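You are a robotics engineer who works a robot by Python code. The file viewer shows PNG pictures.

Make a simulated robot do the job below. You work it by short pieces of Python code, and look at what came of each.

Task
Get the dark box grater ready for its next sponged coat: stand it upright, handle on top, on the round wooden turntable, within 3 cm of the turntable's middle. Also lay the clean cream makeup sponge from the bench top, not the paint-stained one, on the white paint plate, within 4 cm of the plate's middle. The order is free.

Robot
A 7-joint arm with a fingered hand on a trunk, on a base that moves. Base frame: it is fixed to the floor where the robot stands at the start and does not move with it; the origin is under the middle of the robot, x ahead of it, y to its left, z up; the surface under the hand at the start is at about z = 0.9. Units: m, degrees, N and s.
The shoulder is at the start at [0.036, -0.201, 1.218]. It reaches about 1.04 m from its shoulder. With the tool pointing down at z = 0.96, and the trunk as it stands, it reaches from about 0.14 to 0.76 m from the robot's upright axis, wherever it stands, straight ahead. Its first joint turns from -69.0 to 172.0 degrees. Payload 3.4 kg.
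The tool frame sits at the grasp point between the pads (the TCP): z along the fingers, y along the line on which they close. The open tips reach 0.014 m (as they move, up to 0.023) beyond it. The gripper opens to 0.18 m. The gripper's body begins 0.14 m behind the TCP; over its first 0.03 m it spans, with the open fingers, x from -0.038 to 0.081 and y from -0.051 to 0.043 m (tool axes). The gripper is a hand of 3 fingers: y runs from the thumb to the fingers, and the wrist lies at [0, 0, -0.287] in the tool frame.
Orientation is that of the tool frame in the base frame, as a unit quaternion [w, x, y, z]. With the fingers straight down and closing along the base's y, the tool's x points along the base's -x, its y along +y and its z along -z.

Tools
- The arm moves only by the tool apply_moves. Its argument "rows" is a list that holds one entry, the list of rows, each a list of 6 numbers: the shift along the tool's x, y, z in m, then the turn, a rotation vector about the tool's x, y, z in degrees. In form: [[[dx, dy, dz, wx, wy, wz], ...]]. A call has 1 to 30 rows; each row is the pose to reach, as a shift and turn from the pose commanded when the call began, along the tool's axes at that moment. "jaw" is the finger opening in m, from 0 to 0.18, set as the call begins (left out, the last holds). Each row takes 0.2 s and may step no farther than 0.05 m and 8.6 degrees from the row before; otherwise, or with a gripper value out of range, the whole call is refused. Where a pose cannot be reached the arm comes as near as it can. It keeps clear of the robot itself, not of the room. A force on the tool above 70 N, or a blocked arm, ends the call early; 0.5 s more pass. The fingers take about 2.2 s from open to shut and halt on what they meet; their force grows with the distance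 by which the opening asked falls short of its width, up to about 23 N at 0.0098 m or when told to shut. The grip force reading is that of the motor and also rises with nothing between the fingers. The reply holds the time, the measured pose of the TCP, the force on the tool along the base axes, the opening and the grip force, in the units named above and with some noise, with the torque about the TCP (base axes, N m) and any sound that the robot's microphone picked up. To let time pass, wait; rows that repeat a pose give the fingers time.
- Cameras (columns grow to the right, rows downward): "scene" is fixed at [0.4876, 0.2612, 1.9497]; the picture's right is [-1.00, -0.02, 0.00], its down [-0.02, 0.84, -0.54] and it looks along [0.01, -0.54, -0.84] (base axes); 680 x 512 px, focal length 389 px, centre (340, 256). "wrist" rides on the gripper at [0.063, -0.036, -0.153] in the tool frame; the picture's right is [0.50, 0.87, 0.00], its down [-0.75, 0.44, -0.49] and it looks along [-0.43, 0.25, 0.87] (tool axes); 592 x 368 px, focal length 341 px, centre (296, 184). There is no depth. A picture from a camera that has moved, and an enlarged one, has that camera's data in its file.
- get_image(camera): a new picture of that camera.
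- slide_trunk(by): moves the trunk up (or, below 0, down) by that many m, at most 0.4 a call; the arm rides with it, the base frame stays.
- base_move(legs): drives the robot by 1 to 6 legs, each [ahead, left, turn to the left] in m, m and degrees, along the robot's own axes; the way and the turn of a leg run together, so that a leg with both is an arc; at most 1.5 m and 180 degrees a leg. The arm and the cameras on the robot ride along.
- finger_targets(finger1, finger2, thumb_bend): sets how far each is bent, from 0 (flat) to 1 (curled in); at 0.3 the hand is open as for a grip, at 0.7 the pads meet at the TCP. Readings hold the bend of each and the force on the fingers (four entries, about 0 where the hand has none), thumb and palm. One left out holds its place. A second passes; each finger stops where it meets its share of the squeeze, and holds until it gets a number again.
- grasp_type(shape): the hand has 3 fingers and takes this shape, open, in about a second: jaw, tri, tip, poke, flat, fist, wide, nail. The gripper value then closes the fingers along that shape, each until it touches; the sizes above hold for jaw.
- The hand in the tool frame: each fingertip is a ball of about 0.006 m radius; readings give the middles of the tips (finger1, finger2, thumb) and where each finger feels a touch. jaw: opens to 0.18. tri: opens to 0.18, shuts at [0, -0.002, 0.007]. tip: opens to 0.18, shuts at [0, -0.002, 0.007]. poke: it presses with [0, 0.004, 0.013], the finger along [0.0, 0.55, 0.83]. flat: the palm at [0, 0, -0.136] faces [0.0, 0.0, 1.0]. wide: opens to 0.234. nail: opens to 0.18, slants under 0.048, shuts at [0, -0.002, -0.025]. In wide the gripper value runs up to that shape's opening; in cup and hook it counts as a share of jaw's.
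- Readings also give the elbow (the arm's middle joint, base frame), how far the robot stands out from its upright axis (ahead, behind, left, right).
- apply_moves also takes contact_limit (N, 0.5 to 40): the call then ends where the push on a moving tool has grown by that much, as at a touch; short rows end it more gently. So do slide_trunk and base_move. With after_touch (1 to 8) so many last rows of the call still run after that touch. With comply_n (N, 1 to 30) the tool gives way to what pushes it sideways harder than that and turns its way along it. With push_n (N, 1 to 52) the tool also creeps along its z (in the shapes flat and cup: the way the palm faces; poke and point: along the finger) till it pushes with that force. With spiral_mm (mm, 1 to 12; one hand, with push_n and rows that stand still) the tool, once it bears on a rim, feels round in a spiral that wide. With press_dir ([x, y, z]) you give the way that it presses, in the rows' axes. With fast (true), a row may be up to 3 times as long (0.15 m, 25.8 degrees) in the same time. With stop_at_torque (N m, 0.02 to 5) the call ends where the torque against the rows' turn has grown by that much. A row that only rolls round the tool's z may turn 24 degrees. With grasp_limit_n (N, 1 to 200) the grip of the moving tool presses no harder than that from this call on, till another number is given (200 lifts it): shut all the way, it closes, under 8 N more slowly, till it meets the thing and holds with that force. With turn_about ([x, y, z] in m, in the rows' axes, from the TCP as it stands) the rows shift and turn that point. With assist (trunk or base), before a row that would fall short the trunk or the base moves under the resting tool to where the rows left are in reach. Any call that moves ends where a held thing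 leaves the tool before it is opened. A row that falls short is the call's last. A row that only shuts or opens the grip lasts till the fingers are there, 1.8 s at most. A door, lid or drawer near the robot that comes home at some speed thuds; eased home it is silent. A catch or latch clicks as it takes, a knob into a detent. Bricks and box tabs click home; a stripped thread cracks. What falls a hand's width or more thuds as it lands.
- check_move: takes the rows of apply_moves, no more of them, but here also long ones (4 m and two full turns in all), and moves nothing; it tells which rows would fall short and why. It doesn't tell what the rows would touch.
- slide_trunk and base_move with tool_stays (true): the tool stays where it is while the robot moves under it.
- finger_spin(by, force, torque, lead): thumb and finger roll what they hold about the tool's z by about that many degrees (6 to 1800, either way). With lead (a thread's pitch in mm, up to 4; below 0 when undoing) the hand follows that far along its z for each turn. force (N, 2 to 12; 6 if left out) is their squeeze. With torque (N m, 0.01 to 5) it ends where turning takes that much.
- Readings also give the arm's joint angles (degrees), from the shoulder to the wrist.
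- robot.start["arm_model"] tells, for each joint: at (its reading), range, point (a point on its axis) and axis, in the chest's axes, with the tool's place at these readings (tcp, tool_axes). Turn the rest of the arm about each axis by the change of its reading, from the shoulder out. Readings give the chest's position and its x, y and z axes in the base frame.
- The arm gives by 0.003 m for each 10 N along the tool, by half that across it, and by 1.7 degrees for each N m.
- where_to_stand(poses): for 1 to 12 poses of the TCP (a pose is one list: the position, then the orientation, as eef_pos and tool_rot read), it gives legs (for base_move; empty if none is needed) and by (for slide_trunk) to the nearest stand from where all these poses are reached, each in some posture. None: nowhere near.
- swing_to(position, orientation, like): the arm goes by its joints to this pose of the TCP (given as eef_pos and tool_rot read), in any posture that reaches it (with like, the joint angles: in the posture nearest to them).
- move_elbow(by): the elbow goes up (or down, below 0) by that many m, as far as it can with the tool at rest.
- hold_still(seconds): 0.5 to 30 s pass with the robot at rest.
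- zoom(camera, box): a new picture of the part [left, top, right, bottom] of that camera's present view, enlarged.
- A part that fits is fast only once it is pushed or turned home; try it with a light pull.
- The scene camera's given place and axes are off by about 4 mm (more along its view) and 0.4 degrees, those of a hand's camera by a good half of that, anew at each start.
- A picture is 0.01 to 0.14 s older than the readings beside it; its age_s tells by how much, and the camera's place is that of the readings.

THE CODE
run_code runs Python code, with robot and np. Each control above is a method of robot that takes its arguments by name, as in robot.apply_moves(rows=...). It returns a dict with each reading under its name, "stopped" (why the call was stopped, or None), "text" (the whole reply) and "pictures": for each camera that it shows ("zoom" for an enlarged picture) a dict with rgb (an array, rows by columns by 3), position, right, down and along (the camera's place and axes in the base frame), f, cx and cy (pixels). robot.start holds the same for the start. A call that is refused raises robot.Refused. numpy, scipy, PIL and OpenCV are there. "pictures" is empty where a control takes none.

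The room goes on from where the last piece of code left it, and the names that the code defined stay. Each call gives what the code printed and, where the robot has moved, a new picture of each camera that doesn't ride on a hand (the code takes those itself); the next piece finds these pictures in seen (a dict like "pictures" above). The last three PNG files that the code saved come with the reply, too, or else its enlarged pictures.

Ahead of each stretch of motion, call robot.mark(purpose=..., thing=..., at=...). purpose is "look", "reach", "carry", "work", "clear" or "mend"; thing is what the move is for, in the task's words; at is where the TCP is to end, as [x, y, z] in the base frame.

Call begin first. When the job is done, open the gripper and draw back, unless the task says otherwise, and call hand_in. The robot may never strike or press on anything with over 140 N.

Request:
begin()

```text
The code runs in /workdir/runs/start0.
time_s: 0.0
eef_pos: [0.3051, -0.4266, 1.1978]
tool_rot: [-0.001, 0.0, 1.0, 0.001]
wrist_force: [1.4, 0.1, 0.3]
torque: [0.01, 0.0, 0.0]
gripper_width: 0.1798
finger_force: 0.1
shape: jaw
bend: [0.3, 0.3, 0.3]
finger forces: [0.0, 0.0, 0.1, 0.0, 0.1, 0.0]
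fingertips: [[0.0829, 0.0493, 0.0065], [-0.0829, 0.0485, 0.0062], [-0.0001, -0.0966, 0.0077]]
joint angles: [28.4, 108.3, 3.9, 108.4, -63.2, 111.9, 110.0]
elbow: [0.0147, -0.5665, 1.3466]
trunk travel left (down, up): [-0.325, 0.217]
robot x, y, heading: [-0.001, -0.0001, -0.3]
stands out: [0.397, 0.256, 0.238, 0.651]
chest position: [0.0178, -0.0067, 1.2188]
chest axes: [[0.9986, 0.0003, -0.0535], [0.0, 1.0, 0.006], [0.0535, -0.006, 0.9985]]
at 0 s; pictures: scene
```

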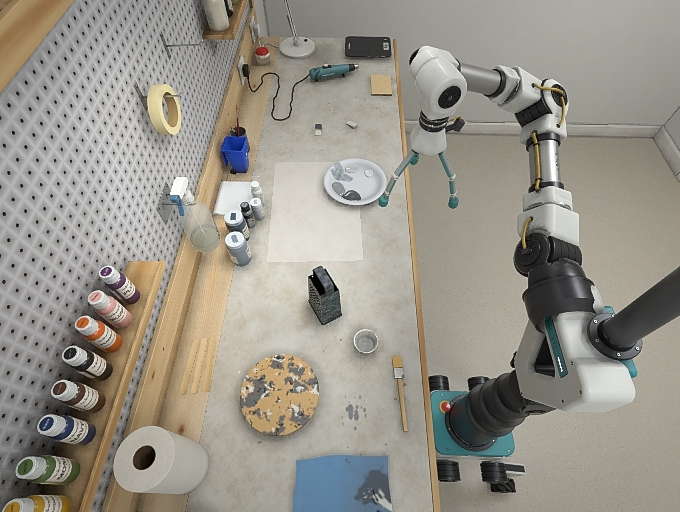

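```python
from PIL import Image
import json
s=robot.start
print({k:v for k,v in s.items() if k not in('pictures','text')})
p=s['pictures']['scene']
print({k:v for k,v in p.items() if k!='rgb'})
Z={}
for n,b in dict(gr=[285,255,375,335],sp=[300,105,375,150],pl=[310,145,400,215]).items():
    r=robot.zoom(camera='scene',box=b)
    Z[n]=r['pictures']['zoom']
    print({k:v for k,v in Z[n].items() if k!='rgb'},Z[n]['rgb'].shape)
    Image.fromarray(Z[n]['rgb']).save(n+'.png')
```

```text
{'stopped': None, 'time_s': 0.0, 'eef_pos': [0.3051, -0.4266, 1.1978], 'tool_rot': [-0.001, 0.0, 1.0, 0.001], 'wrist_force': [1.4, 0.1, 0.3], 'torque': [0.01, 0.0, 0.0], 'gripper_width': 0.1798, 'finger_force': 0.1, 'shape': 'jaw', 'bend': [0.3, 0.3, 0.3], 'finger forces': [0.0, 0.0, 0.1, 0.0, 0.1, 0.0], 'fingertips': [[0.0829, 0.0493, 0.0065], [-0.0829, 0.0485, 0.0062], [-0.0001, -0.0966, 0.0077]], 'joint angles': [28.4, 108.3, 3.9, 108.4, -63.2, 111.9, 110.0], 'elbow': [0.0147, -0.5665, 1.3466], 'trunk travel left (down, up)': [-0.325, 0.217], 'robot x, y, heading': [-0.001, -0.0001, -0.3], 'stands out': [0.397, 0.256, 0.238, 0.651], 'chest position': [0.0178, -0.0067, 1.2188], 'chest axes': [[0.9986, 0.0003, -0.0535], [0.0, 1.0, 0.006], [0.0535, -0.006, 0.9985]], 'arm_model': {'at': [28.36, 108.33, 3.89, 108.39, -63.19, 111.89, 110.02], 'range': [[-66.0, 170.0], [-23.0, 147.0], [-147.0, 147.0], [2.0, 144.0], [-164.0, 164.0], [-115.0, 115.0], [-172.0, 172.0]], 'point': [[0.0183, -0.1188, 0.0012], [0.0183, -0.1937, 0.0017], [0.001, -0.3031, 0.0343], [-0.0123, -0.5575, 0.1273], [0.0885, -0.5496, 0.1885], [0.2713, -0.4095, 0.2869], [0.2742, -0.4101, 0.232]], 'axis': [[-0.0003, -1.0, 0.006], [-0.8794, -0.0026, -0.4762], [-0.15, -0.9476, 0.2822], [-0.5105, 0.3187, 0.7987], [0.8508, 0.322, 0.4153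], [-0.3416, 0.9394, -0.0285], [0.0533, -0.0109, -0.9985]], 'slides': [False, False, False, False, False, False, False], 'tcp': [0.2866, -0.4126, 0.0002], 'tool_axes': [[-0.9986, -0.0003, -0.0533], [0.0002, 0.9999, -0.0109], [0.0533, -0.0109, -0.9985]]}}
{'position': array([0.4876, 0.2612, 1.9497]), 'right': array([-0.9997, -0.0241,  0.    ]), 'down': array([-0.0204,  0.8442, -0.5357]), 'along': array([ 0.0129, -0.5355, -0.8444]), 'f': 388.8, 'cx': 340.0, 'cy': 256.0, 'age_s': 0.091}
{'position': array([0.4876, 0.2612, 1.9497]), 'right': array([-0.9997, -0.0241,  0.    ]), 'down': array([-0.0204,  0.8442, -0.5357]), 'along': array([ 0.0129, -0.5355, -0.8444]), 'f': 2488.4, 'cx': 404.0, 'cy': 6.4, 'age_s': 0.091} (512, 680, 3)
{'position': array([0.4876, 0.2612, 1.9497]), 'right': array([-0.9997, -0.0241,  0.    ]), 'down': array([-0.0204,  0.8442, -0.5357]), 'along': array([ 0.0129, -0.5355, -0.8444]), 'f': 3525.2, 'cx': 362.7, 'cy': 1421.1, 'age_s': 0.091} (512, 680, 3)
{'position': array([0.4876, 0.2612, 1.9497]), 'right': array([-0.9997, -0.0241,  0.    ]), 'down': array([-0.0204,  0.8442, -0.5357]), 'along': array([ 0.0129, -0.5355, -0.8444]), 'f': 2843.9, 'cx': 230.3, 'cy': 811.9, 'age_s': 0.091} (512, 680, 3)
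at 0 s; pictures: gr.png, sp.png, pl.png
```

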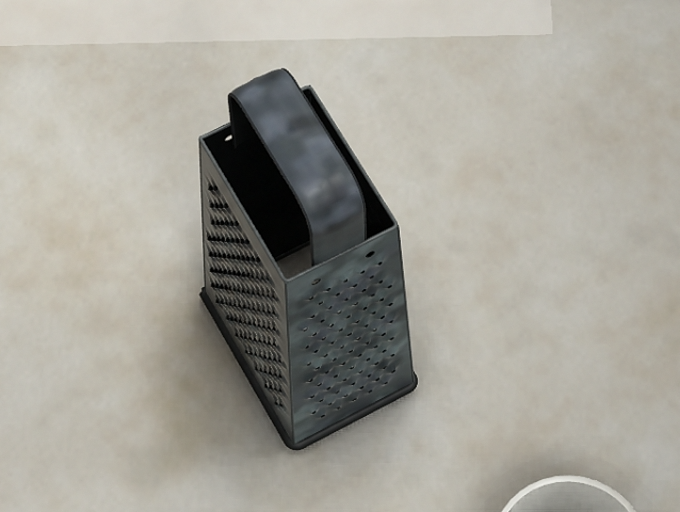

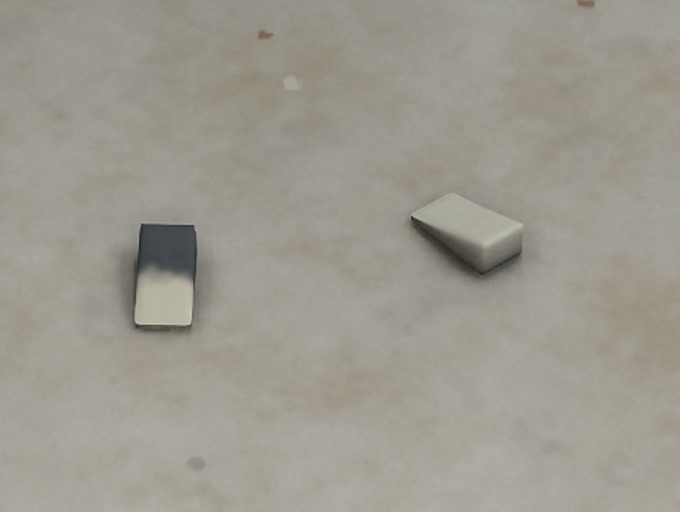

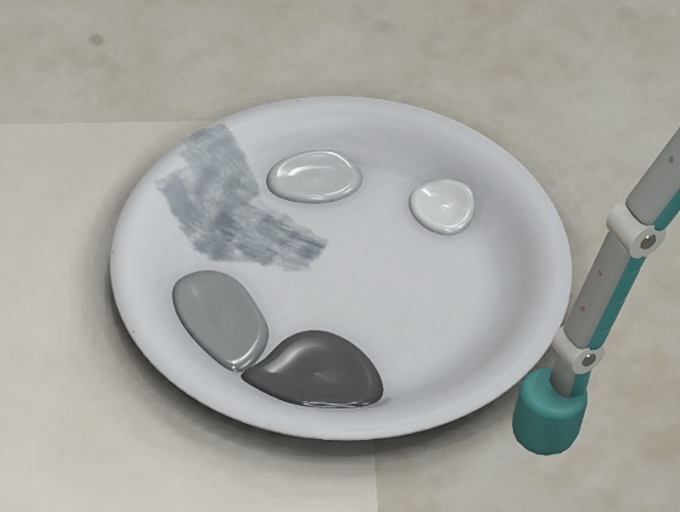

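```python
for n,b in dict(tt=[225,340,345,445],mid=[200,230,440,450]).items():
    r=robot.zoom(camera='scene',box=b)
    Z[n]=r['pictures']['zoom']
    Image.fromarray(Z[n]['rgb']).save(n+'.png')
r=robot.get_image(camera='wrist')
W0=r['pictures']['wrist']
print({k:v for k,v in W0.items() if k!='rgb'})
Image.fromarray(W0['rgb']).save('w0.png')
```

```text
{'position': array([ 0.2404, -0.4638,  1.3501]), 'right': array([-0.5005,  0.8658,  0.0025]), 'down': array([0.7548, 0.4349, 0.4911]), 'along': array([ 0.424 ,  0.2477, -0.8711]), 'f': 341.2, 'cx': 296.0, 'cy': 184.0, 'age_s': 0.018}
at 0 s; pictures: tt.png, mid.png, w0.png
```

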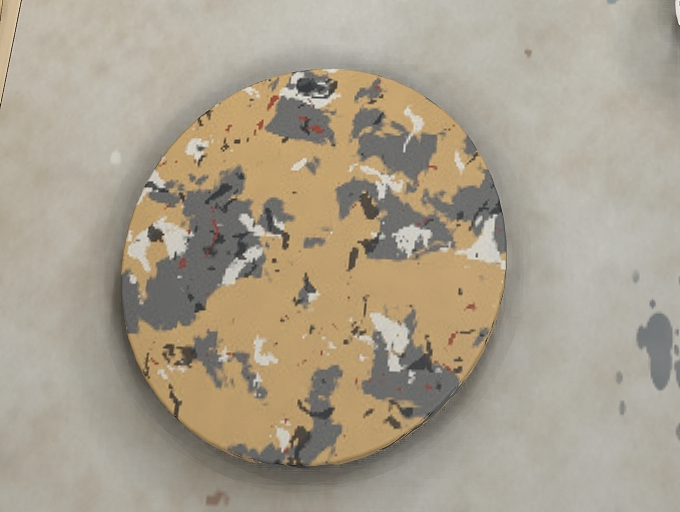

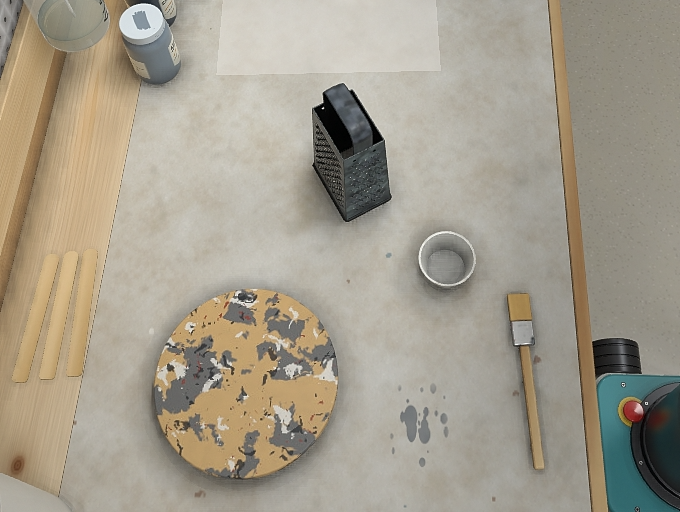

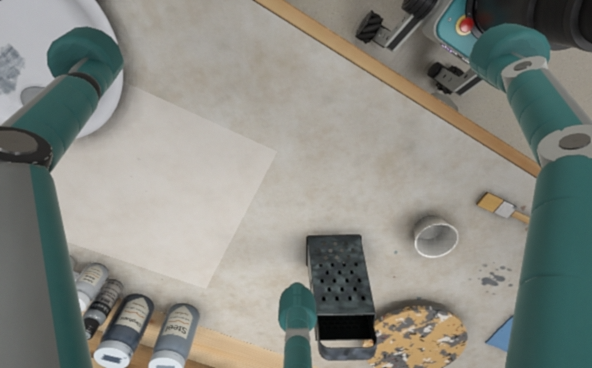

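```python
for n,b in dict(wg=[270,225,420,368],wt=[350,270,490,368],wp=[0,0,300,300]).items():
    r=robot.zoom(camera='wrist',box=b)
    Z[n]=r['pictures']['zoom']
    print({k:v for k,v in Z[n].items() if k!='rgb'},Z[n]['rgb'].shape)
    Image.fromarray(Z[n]['rgb']).save(n+'.png')
```

```text
{'position': array([ 0.2404, -0.4638,  1.3501]), 'right': array([-0.5005,  0.8658,  0.0025]), 'down': array([0.7548, 0.4349, 0.4911]), 'along': array([ 0.424 ,  0.2477, -0.8711]), 'f': 878.2, 'cx': 169.9, 'cy': -105.5, 'age_s': 0.018} (368, 592, 3)
{'position': array([ 0.2404, -0.4638,  1.3501]), 'right': array([-0.5005,  0.8658,  0.0025]), 'down': array([0.7548, 0.4349, 0.4911]), 'along': array([ 0.424 ,  0.2477, -0.8711]), 'f': 1281.4, 'cx': -169.6, 'cy': -322.9, 'age_s': 0.018} (368, 592, 3)
{'position': array([ 0.2404, -0.4638,  1.3501]), 'right': array([-0.5005,  0.8658,  0.0025]), 'down': array([0.7548, 0.4349, 0.4911]), 'along': array([ 0.424 ,  0.2477, -0.8711]), 'f': 418.6, 'cx': 363.1, 'cy': 225.7, 'age_s': 0.018} (368, 592, 3)
at 0 s; pictures: wg.png, wt.png, wp.png
```

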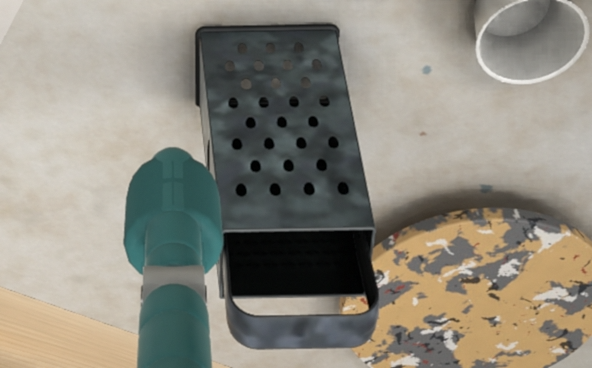

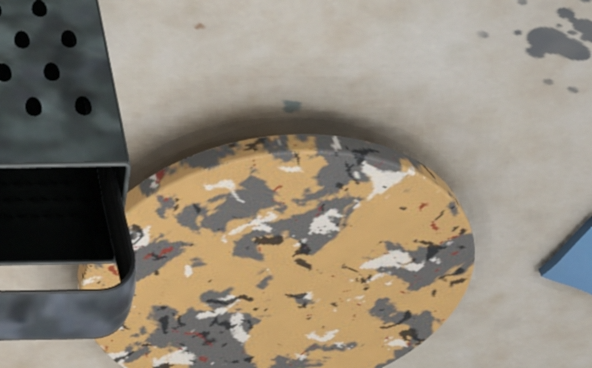

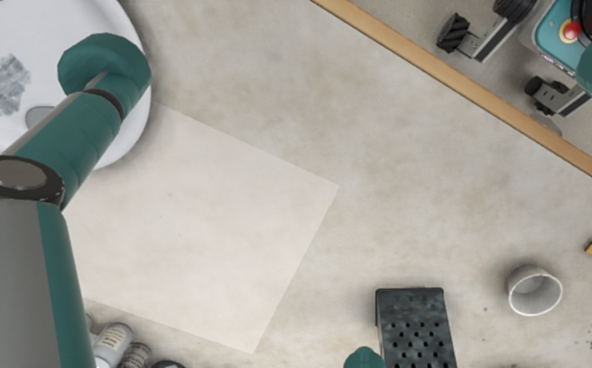

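```python
S0=robot.start['pictures']['scene']
def ray(p,u,v):
    d=np.array(p['along'])+np.array(p['right'])*(u-p['cx'])/p['f']+np.array(p['down'])*(v-p['cy'])/p['f']
    return np.array(p['position']),d/np.linalg.norm(d)
def onz(p,u,v,z):
    o,d=ray(p,u,v);return o+d*(z-o[2])/d[2]
def tri(*obs):
    A=np.zeros((3,3));b=np.zeros(3);R=[]
    for p,u,v in obs:
        o,d=ray(p,u,v);M=np.eye(3)-np.outer(d,d);A+=M;b+=M@o;R.append((o,M))
    x=np.linalg.solve(A,b)
    return x.round(4),[round(float(np.linalg.norm(M@(x-o))),4) for o,M in R]
def proj(p,x):
    d=np.array(x)-p['position'];z=d@p['along']
    return np.array([p['cx']+p['f']*(d@p['right'])/z,p['cy']+p['f']*(d@p['down'])/z])
print('paper1',tri((Z['gr'],552,34),(Z['wp'],339,185)))
print('paper2',tri((Z['mid'],217,75),(Z['wp'],254,353)))
print('spot',tri((Z['mid'],389,255),(Z['wg'],427,70)))
print('spot2',tri((Z['mid'],348,281),(Z['wg'],423,133)))
print('top -x -y',tri((Z['gr'],310,86),(Z['wg'],221,230)))
print('top -x +y',tri((Z['gr'],398,224),(Z['wg'],374,229)))
print('top +x -y',tri((Z['gr'],200,138),(Z['wg'],220,297)))
print('base -x +y',tri((Z['gr'],417,378),(Z['wg'],338,25)))
print('base +x -y',tri((Z['gr'],200,292),(Z['wg'],196,104)))
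print('tt mark',tri((Z['tt'],307,291),(Z['wt'],299,299)))
print('tt mark2',tri((Z['tt'],410,240),(Z['wt'],326,222)))
print('tt mark3',tri((Z['tt'],368,205),(Z['wt'],268,240)))
print('tt mark4',tri((Z['tt'],471,306),(Z['wt'],424,207)))
```

```text
paper1 (array([ 0.4281, -0.3886,  0.9002]), [0.0021, 0.0021])
paper2 (array([ 0.7301, -0.3702,  0.903 ]), [0.0038, 0.0038])
spot (array([ 0.4914, -0.1239,  0.9026]), [0.0028, 0.0028])
spot2 (array([ 0.5388, -0.0904,  0.9017]), [0.0035, 0.0035])
top -x -y (array([ 0.5378, -0.2641,  1.0551]), [0.0022, 0.0022])
top -x +y (array([ 0.4991, -0.2001,  1.0561]), [0.0025, 0.0025])
top +x -y (array([ 0.5818, -0.2379,  1.0553]), [0.0025, 0.0025])
base -x +y (array([ 0.4894, -0.199 ,  0.9061]), [0.004, 0.004])
base +x -y (array([ 0.5923, -0.2413,  0.9034]), [0.0027, 0.0027])
tt mark (array([0.6452, 0.0483, 0.9323]), [0.003, 0.003])
tt mark2 (array([0.5936, 0.0216, 0.9312]), [0.0038, 0.0038])
tt mark3 (array([0.6174, 0.0044, 0.9322]), [0.0035, 0.0035])
tt mark4 (array([0.5596, 0.0538, 0.9328]), [0.0037, 0.0037])
at 0 s; pictures: none, as the robot has not moved
```

```python
import cv2
def circ(P):
    P=np.array(P)[:,:2];A=np.c_[2*P,np.ones(len(P))];c=np.linalg.lstsq(A,(P**2).sum(1),rcond=None)[0]
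    r=np.sqrt(c[2]+c[0]**2+c[1]**2);return c[:2].round(4),round(r,4),(np.linalg.norm(P-c[:2],axis=1)-r).round(4)
print('tt scene',circ([onz(Z['tt'],u,v,0.932) for u,v in [(330,69),(507,245),(122,290),(300,464),(200,122),(450,122),(165,405),(450,392)]]))
print('tt wrist',circ([onz(Z['wt'],u,v,0.932) for u,v in [(475,255),(430,185),(300,148),(200,166),(100,345),(400,356),(455,305)]]))
for z in(0.915,0.92,0.925):
  print('plate',z,circ([onz(Z['pl'],u,v,z) for u,v in [(335,96),(572,265),(111,262),(345,439),(180,143),(500,146),(170,378),(500,389)]]))
print('plate wrist',[onz(Z['wp'],u,v,0.92).round(3) for u,v in [(152,90),(140,138),(105,168),(118,0),(143,40)]])
print('rim scene',[onz(Z['gr'],u,v,1.055).round(4) for u,v in [(310,86),(398,224),(286,280),(200,138)]])
print('rim wrist',[onz(Z['wg'],u,v,1.055).round(4) for u,v in [(221,230),(374,229),(220,297)]])
print('base scene',[onz(Z['gr'],u,v,0.903).round(4) for u,v in [(418,382),(294,450),(199,293)]])
print('base wrist',[onz(Z['wg'],u,v,0.903).round(4) for u,v in [(339,25),(196,28),(196,104)]])
for z in(1.08,1.085,1.09,1.095):
  print('handle',z,[onz(Z['gr'],u,v,z).round(4) for u,v in [(262,125),(311,108)]],[onz(Z['wg'],u,v,z).round(4) for u,v in [(300,317),(300,348)]])
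print('sponge top',[onz(Z['sp'],u,v,z).round(4) for u,v,z in [(411,216,.903),(451,193,.903),(523,224,.92),(484,245,.92),(483,273,.9),(522,251,.9)]])
print('stained',[onz(Z['sp'],u,v,z).round(4) for u,v,z in [(141,225,.92),(195,226,.92),(135,327,.903),(191,327,.903)]])
print('cup',onz(Z['mid'],447,258,0.96), tri((Z['mid'],447,258),(Z['wg'],532,37)))
```

```text
tt scene (array([0.6458, 0.0298]), np.float64(0.0988), array([ 0.0011,  0.0012,  0.0004, -0.0003, -0.0009, -0.0012,  0.0004,
       -0.0006]))
tt wrist (array([0.6382, 0.0292]), np.float64(0.0991), array([ 0.0009, -0.0024,  0.0004,  0.0013, -0.0009,  0.0007, -0.    ]))
plate 0.915 (array([ 0.4569, -0.7178]), np.float64(0.1129), array([ 0.0002,  0.0006, -0.0001,  0.0011, -0.0003,  0.    , -0.0001,
       -0.0015]))
plate 0.92 (array([ 0.4571, -0.7131]), np.float64(0.1124), array([ 0.0002,  0.0006, -0.0001,  0.0011, -0.0003,  0.    , -0.0001,
       -0.0014]))
plate 0.925 (array([ 0.4572, -0.7083]), np.float64(0.1119), array([ 0.0002,  0.0006, -0.0001,  0.0011, -0.0003,  0.    , -0.0001,
       -0.0014]))
plate wrist [array([ 0.42 , -0.601,  0.92 ]), array([ 0.475, -0.598,  0.92 ]), array([ 0.528, -0.622,  0.92 ]), array([ 0.358, -0.651,  0.92 ]), array([ 0.379, -0.622,  0.92 ])]
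rim scene [array([ 0.5395, -0.2659,  1.055 ]), array([ 0.5012, -0.2022,  1.055 ]), array([ 0.5451, -0.1761,  1.055 ]), array([ 0.5837, -0.24  ,  1.055 ])]
rim wrist [array([ 0.5355, -0.2633,  1.055 ]), array([ 0.4974, -0.1984,  1.055 ]), array([ 0.5791, -0.237 ,  1.055 ])]
base scene [array([ 0.4923, -0.2006,  0.903 ]), array([ 0.5471, -0.1664,  0.903 ]), array([ 0.5949, -0.2428,  0.903 ])]
base wrist [array([ 0.4869, -0.1953,  0.903 ]), array([ 0.5345, -0.2732,  0.903 ]), array([ 0.5898, -0.2401,  0.903 ])]
handle 1.08 [array([ 0.5566, -0.2326,  1.08  ]), array([ 0.5372, -0.2409,  1.08  ])] [array([ 0.5439, -0.2147,  1.08  ]), array([ 0.5641, -0.201 ,  1.08  ])]
handle 1.085 [array([ 0.5562, -0.2297,  1.085 ]), array([ 0.5369, -0.238 ,  1.085 ])] [array([ 0.5383, -0.2193,  1.085 ]), array([ 0.5581, -0.2058,  1.085 ])]
handle 1.09 [array([ 0.5558, -0.2269,  1.09  ]), array([ 0.5367, -0.2351,  1.09  ])] [array([ 0.5327, -0.2239,  1.09  ]), array([ 0.5521, -0.2107,  1.09  ])]
handle 1.095 [array([ 0.5554, -0.224 ,  1.095 ]), array([ 0.5364, -0.2322,  1.095 ])] [array([ 0.5271, -0.2285,  1.095 ]), array([ 0.5461, -0.2156,  1.095 ])]
sponge top [array([ 0.4974, -1.0437,  0.903 ]), array([ 0.4796, -1.0599,  0.903 ]), array([ 0.4478, -1.0184,  0.92  ]), array([ 0.4649, -1.0041,  0.92  ]), array([ 0.4648, -1.01  ,  0.9   ]), array([ 0.4474, -1.025 ,  0.9   ])]
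stained [array([ 0.6161, -1.0137,  0.92  ]), array([ 0.5923, -1.0136,  0.92  ]), array([ 0.617 , -0.9673,  0.903 ]), array([ 0.5924, -0.9679,  0.903 ])]
cup [ 0.4274856  -0.10207658  0.96      ] (array([ 0.4226, -0.1099,  0.9346]), [0.0036, 0.0036])
at 0 s; pictures: none, as the robot has not moved
```

```python
from scipy.spatial.transform import Rotation as Rot, Slerp
def q2R(q): return Rot.from_quat([q[1],q[2],q[3],q[0]])
def R2q(R):
    q=R.as_quat();return [float(q[3]),float(q[0]),float(q[1]),float(q[2])]
def down(a):
    a=np.radians(a);x=np.array([np.cos(a),np.sin(a),0]);z=np.array([0,0,-1.]);return Rot.from_matrix(np.c_[x,np.cross(z,x),z])
def rel(p0,R0,p,R): return [*map(float,R0.inv().apply(np.array(p)-p0)),*map(float,np.degrees((R0.inv()*R).as_rotvec()))]
cur=dict(p=np.array(s['eef_pos']),R=q2R(s['tool_rot']))
for a in (121,301):
    rows=[rel(cur['p'],cur['R'],p,down(a)) for p in ([0.54,-0.22,1.16],[0.54,-0.22,1.075],[0.54,-0.22,1.14],[0.642,0.03,1.14],[0.642,0.03,1.107],[0.642,0.03,1.18])]
    print(a,robot.check_move(rows=[rows])['text'])
for a in (140,180,230,320,50):
    print(a,robot.where_to_stand(poses=[[0.47,-1.03,0.91,*R2q(down(a))],[0.47,-1.03,1.03,*R2q(down(a))],[0.457,-0.713,0.92,*R2q(down(a))]])['text'])
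for n,b in dict(hand=[365,100,485,220],base=[400,330,600,512],far=[240,20,440,170]).items():
    r=robot.zoom(camera='scene',box=b)
    Z[n]=r['pictures']['zoom']
    Image.fromarray(Z[n]['rgb']).save(n+'.png')
```

```text
121 would fall short: row 4, 5, 6 (row 4: joint 2, 7 at its end (1 is at the shoulder); short by 0.267 m and 0.0 degrees; another posture of the arm reaches the last pose; with assist the robot looks for a place from which the rows are in reach)
fingertips at the last pose, as now bent (base frame): [[0.639, 0.127, 1.173], [0.725, -0.015, 1.174], [0.559, -0.018, 1.173]]
301 would fall short: row 4, 5, 6 (row 4: joint 2 at its end (1 is at the shoulder); short by 0.168 m and 0.0 degrees; another posture of the arm reaches the last pose; with assist the robot looks for a place from which the rows are in reach)
fingertips at the last pose, as now bent (base frame): [[0.643, -0.064, 1.174], [0.557, 0.078, 1.173], [0.723, 0.081, 1.173]]
140 legs: [[0.0, -0.45, 0.0]]
by: 0.0
180 legs: [[0.0, -0.45, 0.0]]
by: 0.0
230 legs: [[0.0, -0.45, 0.0]]
by: 0.0
320 legs: [[0.0, -0.45, 0.0]]
by: 0.0
50 legs: [[0.0, -0.45, 0.0]]
by: 0.0
at 0 s; pictures: scene, hand.png, base.png, far.png
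```

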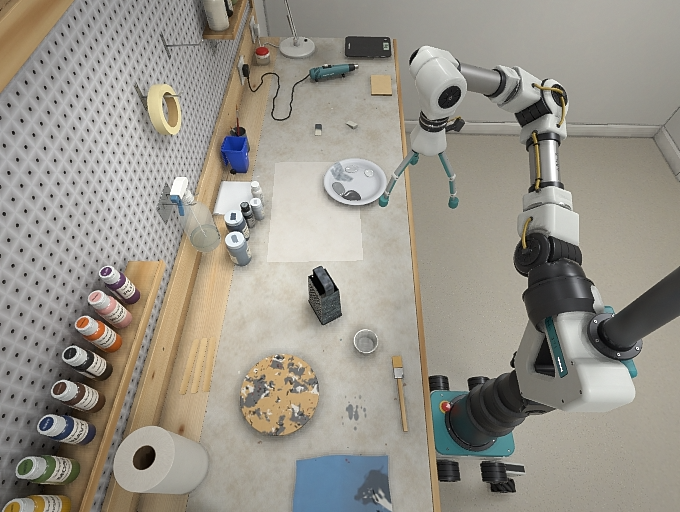

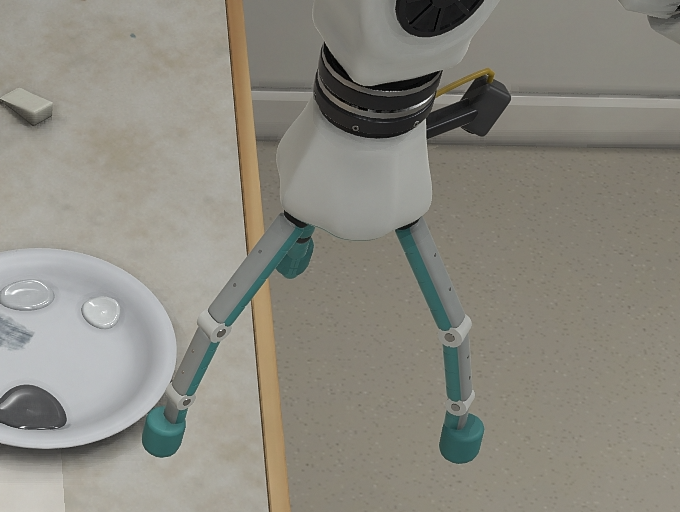

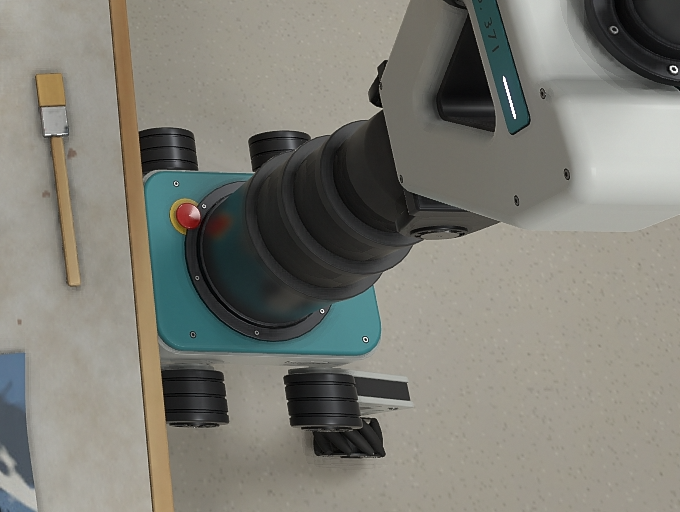

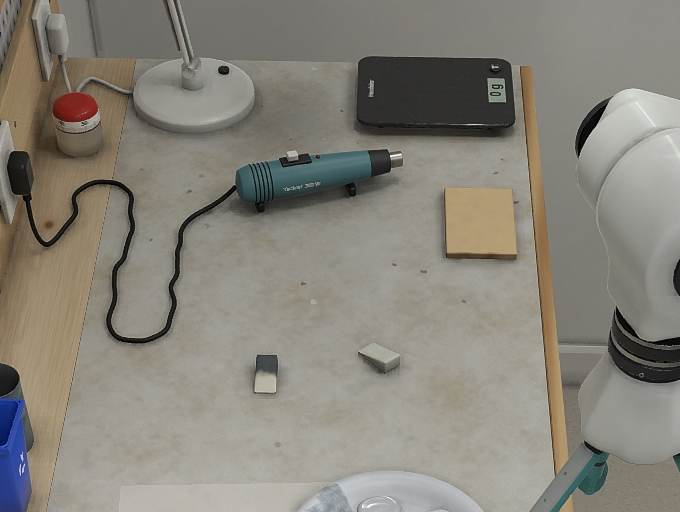

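```python
am=s['arm_model']
PT=np.array(am['point']);AX=np.array(am['axis']);AX/=np.linalg.norm(AX,axis=1)[:,None];Q0=np.array(am['at']);RG=np.array(am['range'])
def fk(q,cp,cax):
    R=Rot.identity();t=np.zeros(3);pts=[]
    for i in range(7):
        pts.append(R.apply(PT[i])+t)
        Ri=Rot.from_rotvec(AX[i]*np.radians(q[i]-Q0[i]));ti=PT[i]-Ri.apply(PT[i])
        t=R.apply(ti)+t;R=R*Ri
    C=Rot.from_matrix(np.array(cax).T)
    return C.apply(R.apply(am['tcp'])+t)+cp, C*R*Rot.from_matrix(np.array(am['tool_axes']).T), C.apply(np.array(pts))+cp
cp0=np.array(s['chest position']);cax0=s['chest axes']
print(fk(Q0,cp0,cax0)[0],fk(Q0,cp0,cax0)[2].round(3))
from scipy.optimize import least_squares
def ik(p,R,q0,cp,cax,w=0.002):
    def f(q):
        a,b,_=fk(q,cp,cax);return np.r_[(a-p)*100,(b*R.inv()).as_rotvec()*30,w*(q-q0)]
    r=least_squares(f,np.clip(q0,RG[:,0]+1,RG[:,1]-1),bounds=(RG[:,0],RG[:,1]));a,b,pts=fk(r.x,cp,cax)
    return r.x,np.linalg.norm(a-p),pts
for dz in (0,0.1,0.2):
  for a in (121,301):
    q=Q0.copy();print('dz',dz,'a',a)
    for p,aa in (([0.42,-0.32,1.17],(180+a)/2),([0.54,-0.22,1.16],a),([0.54,-0.22,1.075],a),([0.54,-0.22,1.13],a),([0.59,-0.1,1.13],a),([0.642,0.03,1.13],a),([0.642,0.03,1.107],a),([0.642,0.03,1.18],a)):
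        q,e,pts=ik(np.array(p),down(aa),q,cp0+[0,0,dz],cax0);print(p,q.round(0),round(e,4),pts[3].round(2))
for a in (121,301):
    print(a,robot.where_to_stand(poses=[[*p,*R2q(down(a))] for p in ([0.54,-0.22,1.16],[0.54,-0.22,1.075],[0.642,0.03,1.14],[0.642,0.03,1.107],[0.642,0.03,1.18])])['text'])
```

```text
[ 0.30399581 -0.41920477  1.20118944] [[ 0.036 -0.125  1.218]
 [ 0.036 -0.2    1.218]
 [ 0.021 -0.31   1.251]
 [ 0.012 -0.565  1.343]
 [ 0.116 -0.557  1.399]
 [ 0.304 -0.418  1.488]
 [ 0.304 -0.418  1.433]]
dz 0 a 121
[0.42, -0.32, 1.17] [ -5. 131.  15. 104. -49.  84. 140.] 0.0 [ 0.1  -0.48  1.47]
[0.54, -0.22, 1.16] [-28. 147.  29.  87. -42.  80. 172.] 0.0 [ 0.23 -0.4   1.49]
[0.54, -0.22, 1.075] [-32. 147.  24.  93. -43.  68. 172.] 0.0016 [ 0.25 -0.4   1.47]
[0.54, -0.22, 1.13] [-29. 147.  27.  89. -42.  75. 172.] 0.0 [ 0.24 -0.4   1.48]
[0.59, -0.1, 1.13] [-45. 147.  48.  78. -47.  80. 172.] 0.0365 [ 0.3  -0.39  1.43]
[0.642, 0.03, 1.13] [-57. 147.  63.  76. -51.  74. 172.] 0.0901 [ 0.34 -0.39  1.38]
[0.642, 0.03, 1.107] [-59. 147.  63.  76. -52.  73. 172.] 0.0884 [ 0.34 -0.39  1.37]
[0.642, 0.03, 1.18] [-53. 147.  63.  75. -49.  77. 172.] 0.0948 [ 0.32 -0.39  1.4 ]
dz 0 a 301
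[0.42, -0.32, 1.17] [-10. 125.  26. 103. -55.  91.  55.] 0.0 [ 0.12 -0.51  1.44]
[0.54, -0.22, 1.16] [-35. 141.  43.  85. -52.  86.  -3.] 0.0 [ 0.25 -0.43  1.45]
[0.54, -0.22, 1.075] [-40. 139.  40.  92. -56.  77.   0.] 0.0 [ 0.26 -0.44  1.42]
[0.54, -0.22, 1.13] [-37. 140.  42.  88. -53.  83.  -1.] 0.0 [ 0.25 -0.43  1.44]
[0.59, -0.1, 1.13] [-66. 147.  86.  77. -74.  99.  13.] 0.0105 [ 0.35 -0.38  1.34]
[0.642, 0.03, 1.13] [-66. 147.  84.  82. -72.  83.  18.] 0.0799 [ 0.35 -0.38  1.34]
[0.642, 0.03, 1.107] [-66. 147.  81.  83. -71.  81.  18.] 0.0784 [ 0.36 -0.38  1.34]
[0.642, 0.03, 1.18] [-64. 147.  86.  80. -70.  87.  18.] 0.085 [ 0.35 -0.38  1.35]
dz 0.1 a 121
[0.42, -0.32, 1.17] [-12. 126.  13. 111. -58.  74. 145.] 0.0 [ 0.13 -0.51  1.54]
[0.54, -0.22, 1.16] [-33. 147.  23.  94. -44.  66. 172.] 0.0021 [ 0.25 -0.4   1.57]
[0.54, -0.22, 1.075] [-40. 147.  21.  96. -46.  56. 172.] 0.005 [ 0.28 -0.4   1.54]
[0.54, -0.22, 1.13] [-35. 147.  22.  95. -44.  62. 172.] 0.0031 [ 0.26 -0.4   1.56]
[0.59, -0.1, 1.13] [-51. 147.  44.  82. -48.  69. 172.] 0.0342 [ 0.32 -0.39  1.49]
[0.642, 0.03, 1.13] [-66. 147.  64.  77. -55.  69. 172.] 0.084 [ 0.36 -0.39  1.43]
[0.642, 0.03, 1.107] [-66. 147.  61.  78. -55.  65. 172.] 0.0841 [ 0.36 -0.39  1.42]
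[0.642, 0.03, 1.18] [-61. 147.  63.  77. -53.  71. 172.] 0.0866 [ 0.35 -0.39  1.45]
dz 0.1 a 301
[0.42, -0.32, 1.17] [-16. 120.  22. 111. -63.  80.  59.] 0.0 [ 0.13 -0.53  1.5 ]
[0.54, -0.22, 1.16] [-41. 139.  41.  92. -57.  76.   1.] 0.0 [ 0.27 -0.44  1.52]
[0.54, -0.22, 1.075] [-48. 139.  38.  95. -61.  67.   3.] 0.0 [ 0.29 -0.44  1.49]
[0.54, -0.22, 1.13] [-44. 139.  40.  94. -59.  73.   2.] 0.0 [ 0.27 -0.44  1.51]
[0.59, -0.1, 1.13] [-66. 147.  71.  81. -72.  85.  14.] 0.0058 [ 0.36 -0.38  1.43]
[0.642, 0.03, 1.13] [-66. 147.  72.  86. -71.  72.  18.] 0.0785 [ 0.36 -0.38  1.43]
[0.642, 0.03, 1.107] [-66. 147.  69.  87. -70.  69.  18.] 0.0801 [ 0.36 -0.38  1.43]
[0.642, 0.03, 1.18] [-66. 147.  78.  84. -71.  78.  18.] 0.0776 [ 0.36 -0.38  1.43]
dz 0.2 a 121
[0.42, -0.32, 1.17] [-23. 123.  13. 114. -67.  64. 150.] 0.0 [ 0.16 -0.52  1.6 ]
[0.54, -0.22, 1.16] [-41. 147.  20.  96. -46.  54. 172.] 0.0055 [ 0.29 -0.4   1.63]
[0.54, -0.22, 1.075] [-51. 147.  20.  94. -49.  47. 172.] 0.0081 [ 0.32 -0.4   1.59]
[0.54, -0.22, 1.13] [-44. 147.  20.  96. -47.  51. 172.] 0.0064 [ 0.3  -0.4   1.62]
[0.59, -0.1, 1.13] [-61. 147.  44.  82. -52.  61. 172.] 0.0337 [ 0.35 -0.39  1.54]
[0.642, 0.03, 1.13] [-66. 147.  52.  82. -52.  54. 172.] 0.0905 [ 0.36 -0.39  1.52]
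[0.642, 0.03, 1.107] [-66. 147.  49.  84. -51.  51. 172.] 0.0945 [ 0.36 -0.39  1.52]
[0.642, 0.03, 1.18] [-66. 147.  58.  79. -54.  62. 172.] 0.0852 [ 0.36 -0.39  1.52]
dz 0.2 a 301
[0.42, -0.32, 1.17] [-26. 119.  19. 114. -71.  69.  62.] 0.0 [ 0.16 -0.53  1.57]
[0.54, -0.22, 1.16] [-50. 138.  39.  95. -63.  66.   4.] 0.0 [ 0.29 -0.44  1.58]
[0.54, -0.22, 1.075] [-58. 140.  37.  94. -67.  58.   6.] 0.0 [ 0.32 -0.43  1.54]
[0.54, -0.22, 1.13] [-53. 139.  38.  95. -65.  63.   5.] 0.0 [ 0.3  -0.44  1.57]
[0.59, -0.1, 1.13] [-66. 147.  57.  86. -70.  69.  14.] 0.0151 [ 0.36 -0.39  1.52]
[0.642, 0.03, 1.13] [-66. 147.  60.  90. -70.  59.  18.] 0.0911 [ 0.36 -0.39  1.52]
[0.642, 0.03, 1.107] [-66. 147.  58.  91. -70.  55.  18.] 0.0963 [ 0.36 -0.39  1.52]
[0.642, 0.03, 1.18] [-66. 147.  66.  88. -70.  65.  18.] 0.0829 [ 0.36 -0.39  1.53]
121 legs: [[0.0, 0.075, 0.0], [0.0, 0.0, 15.0]]
by: 0.1
301 legs: [[0.0, 0.075, 0.0], [0.0, 0.0, 15.0]]
by: 0.1
at 0 s; pictures: scene
```

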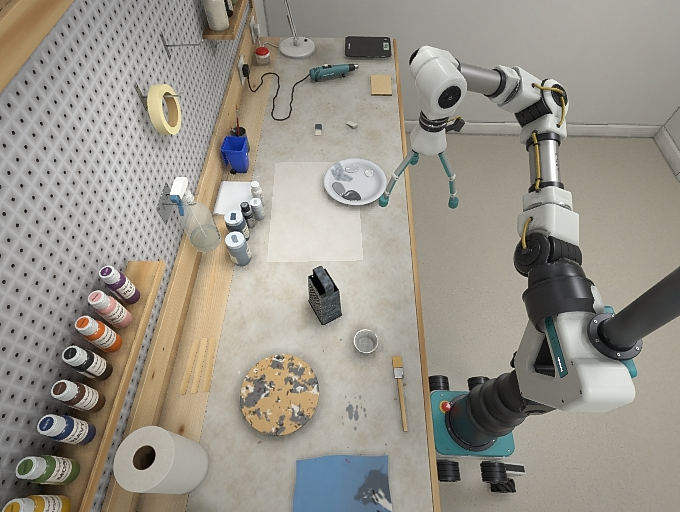

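```python
for dy in (0.16,0.2,0.24):
    q=Q0.copy();print('dy',dy)
    for p,aa in (([0.42,-0.22,1.18],150),([0.54,-0.22,1.16],121),([0.54,-0.22,1.075],121),([0.54,-0.22,1.13],121),([0.59,-0.1,1.13],130),([0.642,0.03,1.13],140),([0.642,0.03,1.107],140),([0.642,0.03,1.18],140),([0.5,-0.2,1.18],135)):
        q,e,pts=ik(np.array(p),down(aa),q,cp0+[0,dy,0],cax0);print(p,q.round(0),round(e,4),pts[3].round(2))
    rows=[rel(cur['p'],cur['R'],np.array(p)-[0,dy,0],down(a)) for p,a in (([0.54,-0.22,1.16],121),([0.54,-0.22,1.075],121),([0.54,-0.22,1.14],121),([0.642,0.03,1.14],140),([0.642,0.03,1.107],140),([0.642,0.03,1.18],140))]
    print(robot.check_move(rows=[rows])['text'])
```

```text
dy 0.16
[0.42, -0.22, 1.18] [ -2. 126.  12.  99. -53.  90. 134.] 0.0 [ 0.09 -0.35  1.45]
[0.54, -0.22, 1.16] [-22. 139.  14.  80. -43.  82. 153.] 0.0 [ 0.19 -0.29  1.47]
[0.54, -0.22, 1.075] [-26. 136.  13.  86. -47.  72. 156.] 0.0 [ 0.2  -0.3   1.45]
[0.54, -0.22, 1.13] [-23. 138.  14.  82. -45.  79. 154.] 0.0 [ 0.19 -0.29  1.46]
[0.59, -0.1, 1.13] [-35. 147.  28.  77. -43.  79. 156.] 0.0 [ 0.26 -0.24  1.46]
[0.642, 0.03, 1.13] [-66. 147.  83.  68. -75.  98. 166.] 0.0181 [ 0.35 -0.22  1.34]
[0.642, 0.03, 1.107] [-66. 147.  80.  69. -74.  95. 166.] 0.0158 [ 0.36 -0.22  1.33]
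[0.642, 0.03, 1.18] [-64. 147.  87.  66. -75. 102. 165.] 0.0252 [ 0.35 -0.22  1.35]
[0.5, -0.2, 1.18] [-58. 118.  87.  84. -78. 114. 159.] 0.0 [ 0.22 -0.36  1.32]
would fall short: row 4, 5, 6 (row 4: joint 1, 2 at its end (1 is at the shoulder); short by 0.046 m and 3.0 degrees; another posture of the arm reaches the last pose; with assist the robot looks for a place from which the rows are in reach)
fingertips at the last pose, as now bent (base frame): [[0.608, -0.038, 1.174], [0.735, -0.145, 1.174], [0.579, -0.202, 1.174]]
dy 0.2
[0.42, -0.22, 1.18] [  0. 123.  10.  95. -57.  93. 130.] 0.0 [ 0.08 -0.32  1.43]
[0.54, -0.22, 1.16] [-22. 136.  14.  76. -46.  84. 149.] 0.0 [ 0.18 -0.26  1.46]
[0.54, -0.22, 1.075] [-26. 133.  12.  82. -49.  75. 152.] 0.0 [ 0.19 -0.28  1.44]
[0.54, -0.22, 1.13] [-23. 135.  13.  79. -47.  81. 150.] 0.0 [ 0.19 -0.27  1.45]
[0.59, -0.1, 1.13] [-33. 146.  22.  76. -41.  78. 150.] 0.0 [ 0.25 -0.21  1.47]
[0.642, 0.03, 1.13] [-66. 147.  83.  64. -76. 101. 161.] 0.0051 [ 0.36 -0.18  1.34]
[0.642, 0.03, 1.107] [-66. 147.  79.  65. -74.  98. 161.] 0.0027 [ 0.36 -0.18  1.33]
[0.642, 0.03, 1.18] [-64. 147.  87.  62. -77. 105. 160.] 0.0126 [ 0.35 -0.18  1.35]
[0.5, -0.2, 1.18] [-58. 116.  87.  81. -81. 115. 153.] 0.0 [ 0.21 -0.33  1.31]
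would fall short: row 4, 5, 6 (row 4: joint 1, 2 at its end (1 is at the shoulder); short by 0.017 m and 1.0 degrees; another posture of the arm reaches the last pose; with assist the robot looks for a place from which the rows are in reach)
fingertips at the last pose, as now bent (base frame): [[0.608, -0.078, 1.174], [0.735, -0.185, 1.174], [0.579, -0.242, 1.174]]
dy 0.24
[0.42, -0.22, 1.18] [  1. 120.   9.  91. -59.  96. 125.] 0.0 [ 0.07 -0.29  1.42]
[0.54, -0.22, 1.16] [-23. 134.  13.  72. -47.  86. 144.] 0.0 [ 0.18 -0.23  1.45]
[0.54, -0.22, 1.075] [-27. 130.  12.  78. -51.  77. 147.] 0.0 [ 0.19 -0.25  1.42]
[0.54, -0.22, 1.13] [-24. 132.  13.  74. -49.  83. 146.] 0.0 [ 0.18 -0.24  1.44]
[0.59, -0.1, 1.13] [-33. 143.  21.  74. -43.  80. 146.] 0.0 [ 0.24 -0.18  1.46]
[0.642, 0.03, 1.13] [-56. 147.  62.  62. -63.  94. 154.] 0.0 [ 0.33 -0.15  1.38]
[0.642, 0.03, 1.107] [-57. 146.  61.  64. -63.  91. 154.] 0.0 [ 0.33 -0.15  1.37]
[0.642, 0.03, 1.18] [-64. 147.  87.  56. -79. 108. 155.] 0.0013 [ 0.35 -0.14  1.35]
[0.5, -0.2, 1.18] [-55. 114.  83.  77. -82. 115. 147.] 0.0 [ 0.19 -0.3   1.31]
would fall short: row 6 (row 6: joint 1, 2 at its end (1 is at the shoulder); short by 0.012 m and 0.0 degrees; another posture of the arm reaches the last pose; with assist the robot looks for a place from which the rows are in reach)
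fingertips at the last pose, as now bent (base frame): [[0.608, -0.118, 1.174], [0.735, -0.225, 1.174], [0.579, -0.282, 1.174]]
at 0 s; pictures: scene
```

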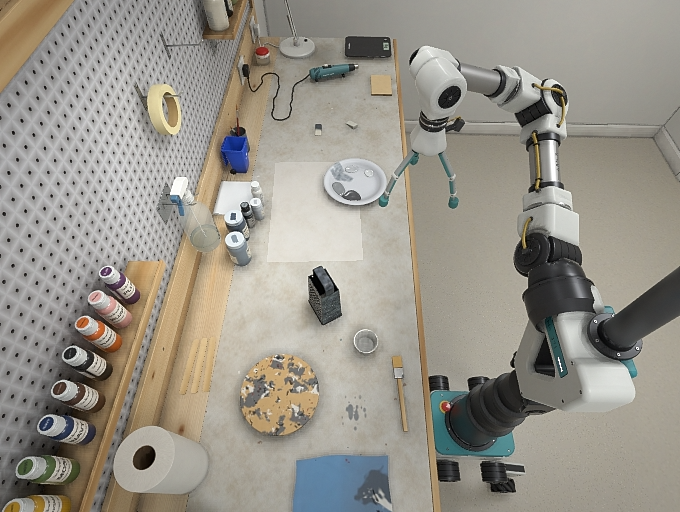

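```python
for dy in (0.28,0.30,0.33):
    q=Q0.copy();print('dy',dy)
    for p,aa in (([0.42,-0.18,1.18],150),([0.54,-0.22,1.16],121),([0.54,-0.22,1.075],121),([0.54,-0.22,1.13],121),([0.59,-0.1,1.13],126),([0.642,0.03,1.13],133),([0.642,0.03,1.107],133),([0.642,0.03,1.17],133),([0.5,-0.2,1.18],133)):
        q,e,pts=ik(np.array(p),down(aa),q,cp0+[0,dy,0],cax0);print(p,q.round(0),round(e,4),pts[3].round(2))
    rows=[rel(cur['p'],cur['R'],np.array(p)-[0,dy,0],down(a)) for p,a in (([0.54,-0.22,1.16],121),([0.54,-0.22,1.075],121),([0.54,-0.22,1.14],121),([0.642,0.03,1.14],133),([0.642,0.03,1.107],133),([0.642,0.03,1.18],133))]
    print(robot.check_move(rows=[rows])['text'])
```

```text
dy 0.28
[0.42, -0.18, 1.18] [  1. 120.   9.  91. -59.  96. 125.] 0.0 [ 0.07 -0.25  1.42]
[0.54, -0.22, 1.16] [-24. 132.  12.  66. -48.  88. 139.] 0.0 [ 0.18 -0.2   1.44]
[0.54, -0.22, 1.075] [-27. 128.  11.  73. -51.  79. 142.] 0.0 [ 0.19 -0.22  1.41]
[0.54, -0.22, 1.13] [-25. 130.  12.  69. -49.  85. 141.] 0.0 [ 0.18 -0.21  1.43]
[0.59, -0.1, 1.13] [-32. 141.  19.  71. -43.  81. 146.] 0.0 [ 0.24 -0.16  1.45]
[0.642, 0.03, 1.13] [-49. 147.  46.  63. -53.  88. 154.] 0.0 [ 0.31 -0.11  1.41]
[0.642, 0.03, 1.107] [-50. 146.  46.  65. -54.  86. 154.] 0.0 [ 0.31 -0.12  1.4 ]
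[0.642, 0.03, 1.17] [-50. 147.  54.  58. -57.  95. 154.] 0.0 [ 0.32 -0.11  1.41]
[0.5, -0.2, 1.18] [-33. 116.  50.  73. -73. 106. 140.] 0.0 [ 0.16 -0.26  1.36]
every row is in reach
fingertips at the last pose, as now bent (base frame): [[0.62, -0.155, 1.174], [0.733, -0.276, 1.174], [0.571, -0.314, 1.174]]
dy 0.3
[0.42, -0.18, 1.18] [  2. 119.   8.  88. -61.  97. 123.] 0.0 [ 0.07 -0.23  1.41]
[0.54, -0.22, 1.16] [-25. 131.  12.  63. -49.  89. 137.] 0.0 [ 0.18 -0.19  1.43]
[0.54, -0.22, 1.075] [-28. 127.  11.  70. -52.  80. 140.] 0.0 [ 0.18 -0.2   1.41]
[0.54, -0.22, 1.13] [-25. 129.  12.  66. -50.  86. 138.] 0.0 [ 0.18 -0.19  1.42]
[0.59, -0.1, 1.13] [-33. 139.  19.  69. -44.  82. 144.] 0.0 [ 0.23 -0.14  1.44]
[0.642, 0.03, 1.13] [-46. 147.  40.  63. -50.  87. 150.] 0.0 [ 0.31 -0.09  1.42]
[0.642, 0.03, 1.107] [-47. 146.  40.  65. -50.  84. 151.] 0.0 [ 0.31 -0.1   1.41]
[0.642, 0.03, 1.17] [-47. 147.  47.  58. -53.  93. 150.] 0.0 [ 0.31 -0.09  1.42]
[0.5, -0.2, 1.18] [-28. 117.  40.  71. -70. 103. 136.] 0.0 [ 0.16 -0.23  1.37]
every row is in reach
fingertips at the last pose, as now bent (base frame): [[0.62, -0.175, 1.174], [0.733, -0.296, 1.174], [0.571, -0.334, 1.174]]
dy 0.33
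[0.42, -0.18, 1.18] [  2. 118.   7.  85. -63.  98. 119.] 0.0 [ 0.07 -0.21  1.4 ]
[0.54, -0.22, 1.16] [-26. 130.  12.  59. -49.  90. 133.] 0.0 [ 0.19 -0.16  1.42]
[0.54, -0.22, 1.075] [-29. 126.  11.  66. -52.  81. 136.] 0.0 [ 0.19 -0.18  1.4 ]
[0.54, -0.22, 1.13] [-27. 128.  12.  62. -50.  87. 134.] 0.0 [ 0.19 -0.17  1.41]
[0.59, -0.1, 1.13] [-33. 138.  18.  66. -45.  83. 141.] 0.0 [ 0.23 -0.12  1.44]
[0.642, 0.03, 1.13] [-44. 147.  33.  62. -45.  85. 145.] 0.0 [ 0.3  -0.07  1.43]
[0.642, 0.03, 1.107] [-45. 146.  33.  64. -46.  82. 146.] 0.0 [ 0.3  -0.07  1.42]
[0.642, 0.03, 1.17] [-44. 147.  39.  57. -48.  91. 145.] 0.0 [ 0.3  -0.06  1.43]
[0.5, -0.2, 1.18] [-23. 120.  29.  67. -65. 100. 130.] 0.0 [ 0.15 -0.2   1.39]
every row is in reach
fingertips at the last pose, as now bent (base frame): [[0.62, -0.205, 1.174], [0.733, -0.326, 1.174], [0.571, -0.364, 1.174]]
at 0 s; pictures: scene
```

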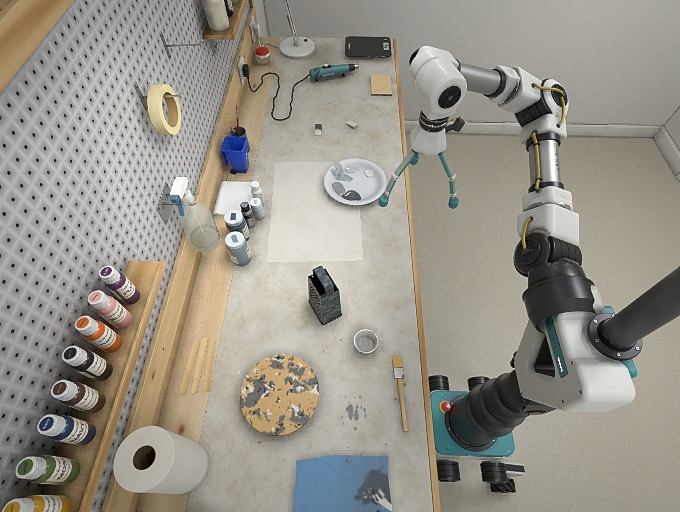

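```python
robot.mark(purpose='reach',thing='dark box grater',at=[0.54,-0.22,1.078])
r=robot.base_move(legs=[[0,0.31,0]])
print(r['text'])
W1=robot.get_image(camera='wrist')['pictures']['wrist']
Image.fromarray(W1['rgb']).resize((1184,736),Image.LANCZOS).save('w1.png')
```

```text
time_s: 2.7
eef_pos: [0.3078, -0.1144, 1.1969]
tool_rot: [-0.002, -0.002, 1.0, 0.0]
wrist_force: [0.5, -0.5, 0.5]
torque: [-0.04, 0.0, -0.02]
gripper_width: 0.1798
finger_force: 0.0
shape: jaw
bend: [0.3, 0.3, 0.3]
finger forces: [0.0, 0.1, 0.0, 0.0, 0.1, 0.0]
fingertips: [[0.0829, 0.0493, 0.0065], [-0.0829, 0.0485, 0.0062], [-0.0001, -0.0966, 0.0077]]
joint angles: [28.3, 108.4, 3.9, 108.4, -63.2, 111.9, 110.1]
elbow: [0.0144, -0.2577, 1.342]
trunk travel left (down, up): [-0.325, 0.217]
robot x, y, heading: [-0.0029, 0.3107, 0.0]
stands out: [0.397, 0.262, 0.239, 0.65]
chest position: [0.0167, 0.3025, 1.2189]
chest axes: [[0.9986, 0.0045, -0.0536], [-0.0042, 1.0, 0.0057], [0.0536, -0.0055, 0.9985]]
at 3 s; pictures: scene, w1.png
```

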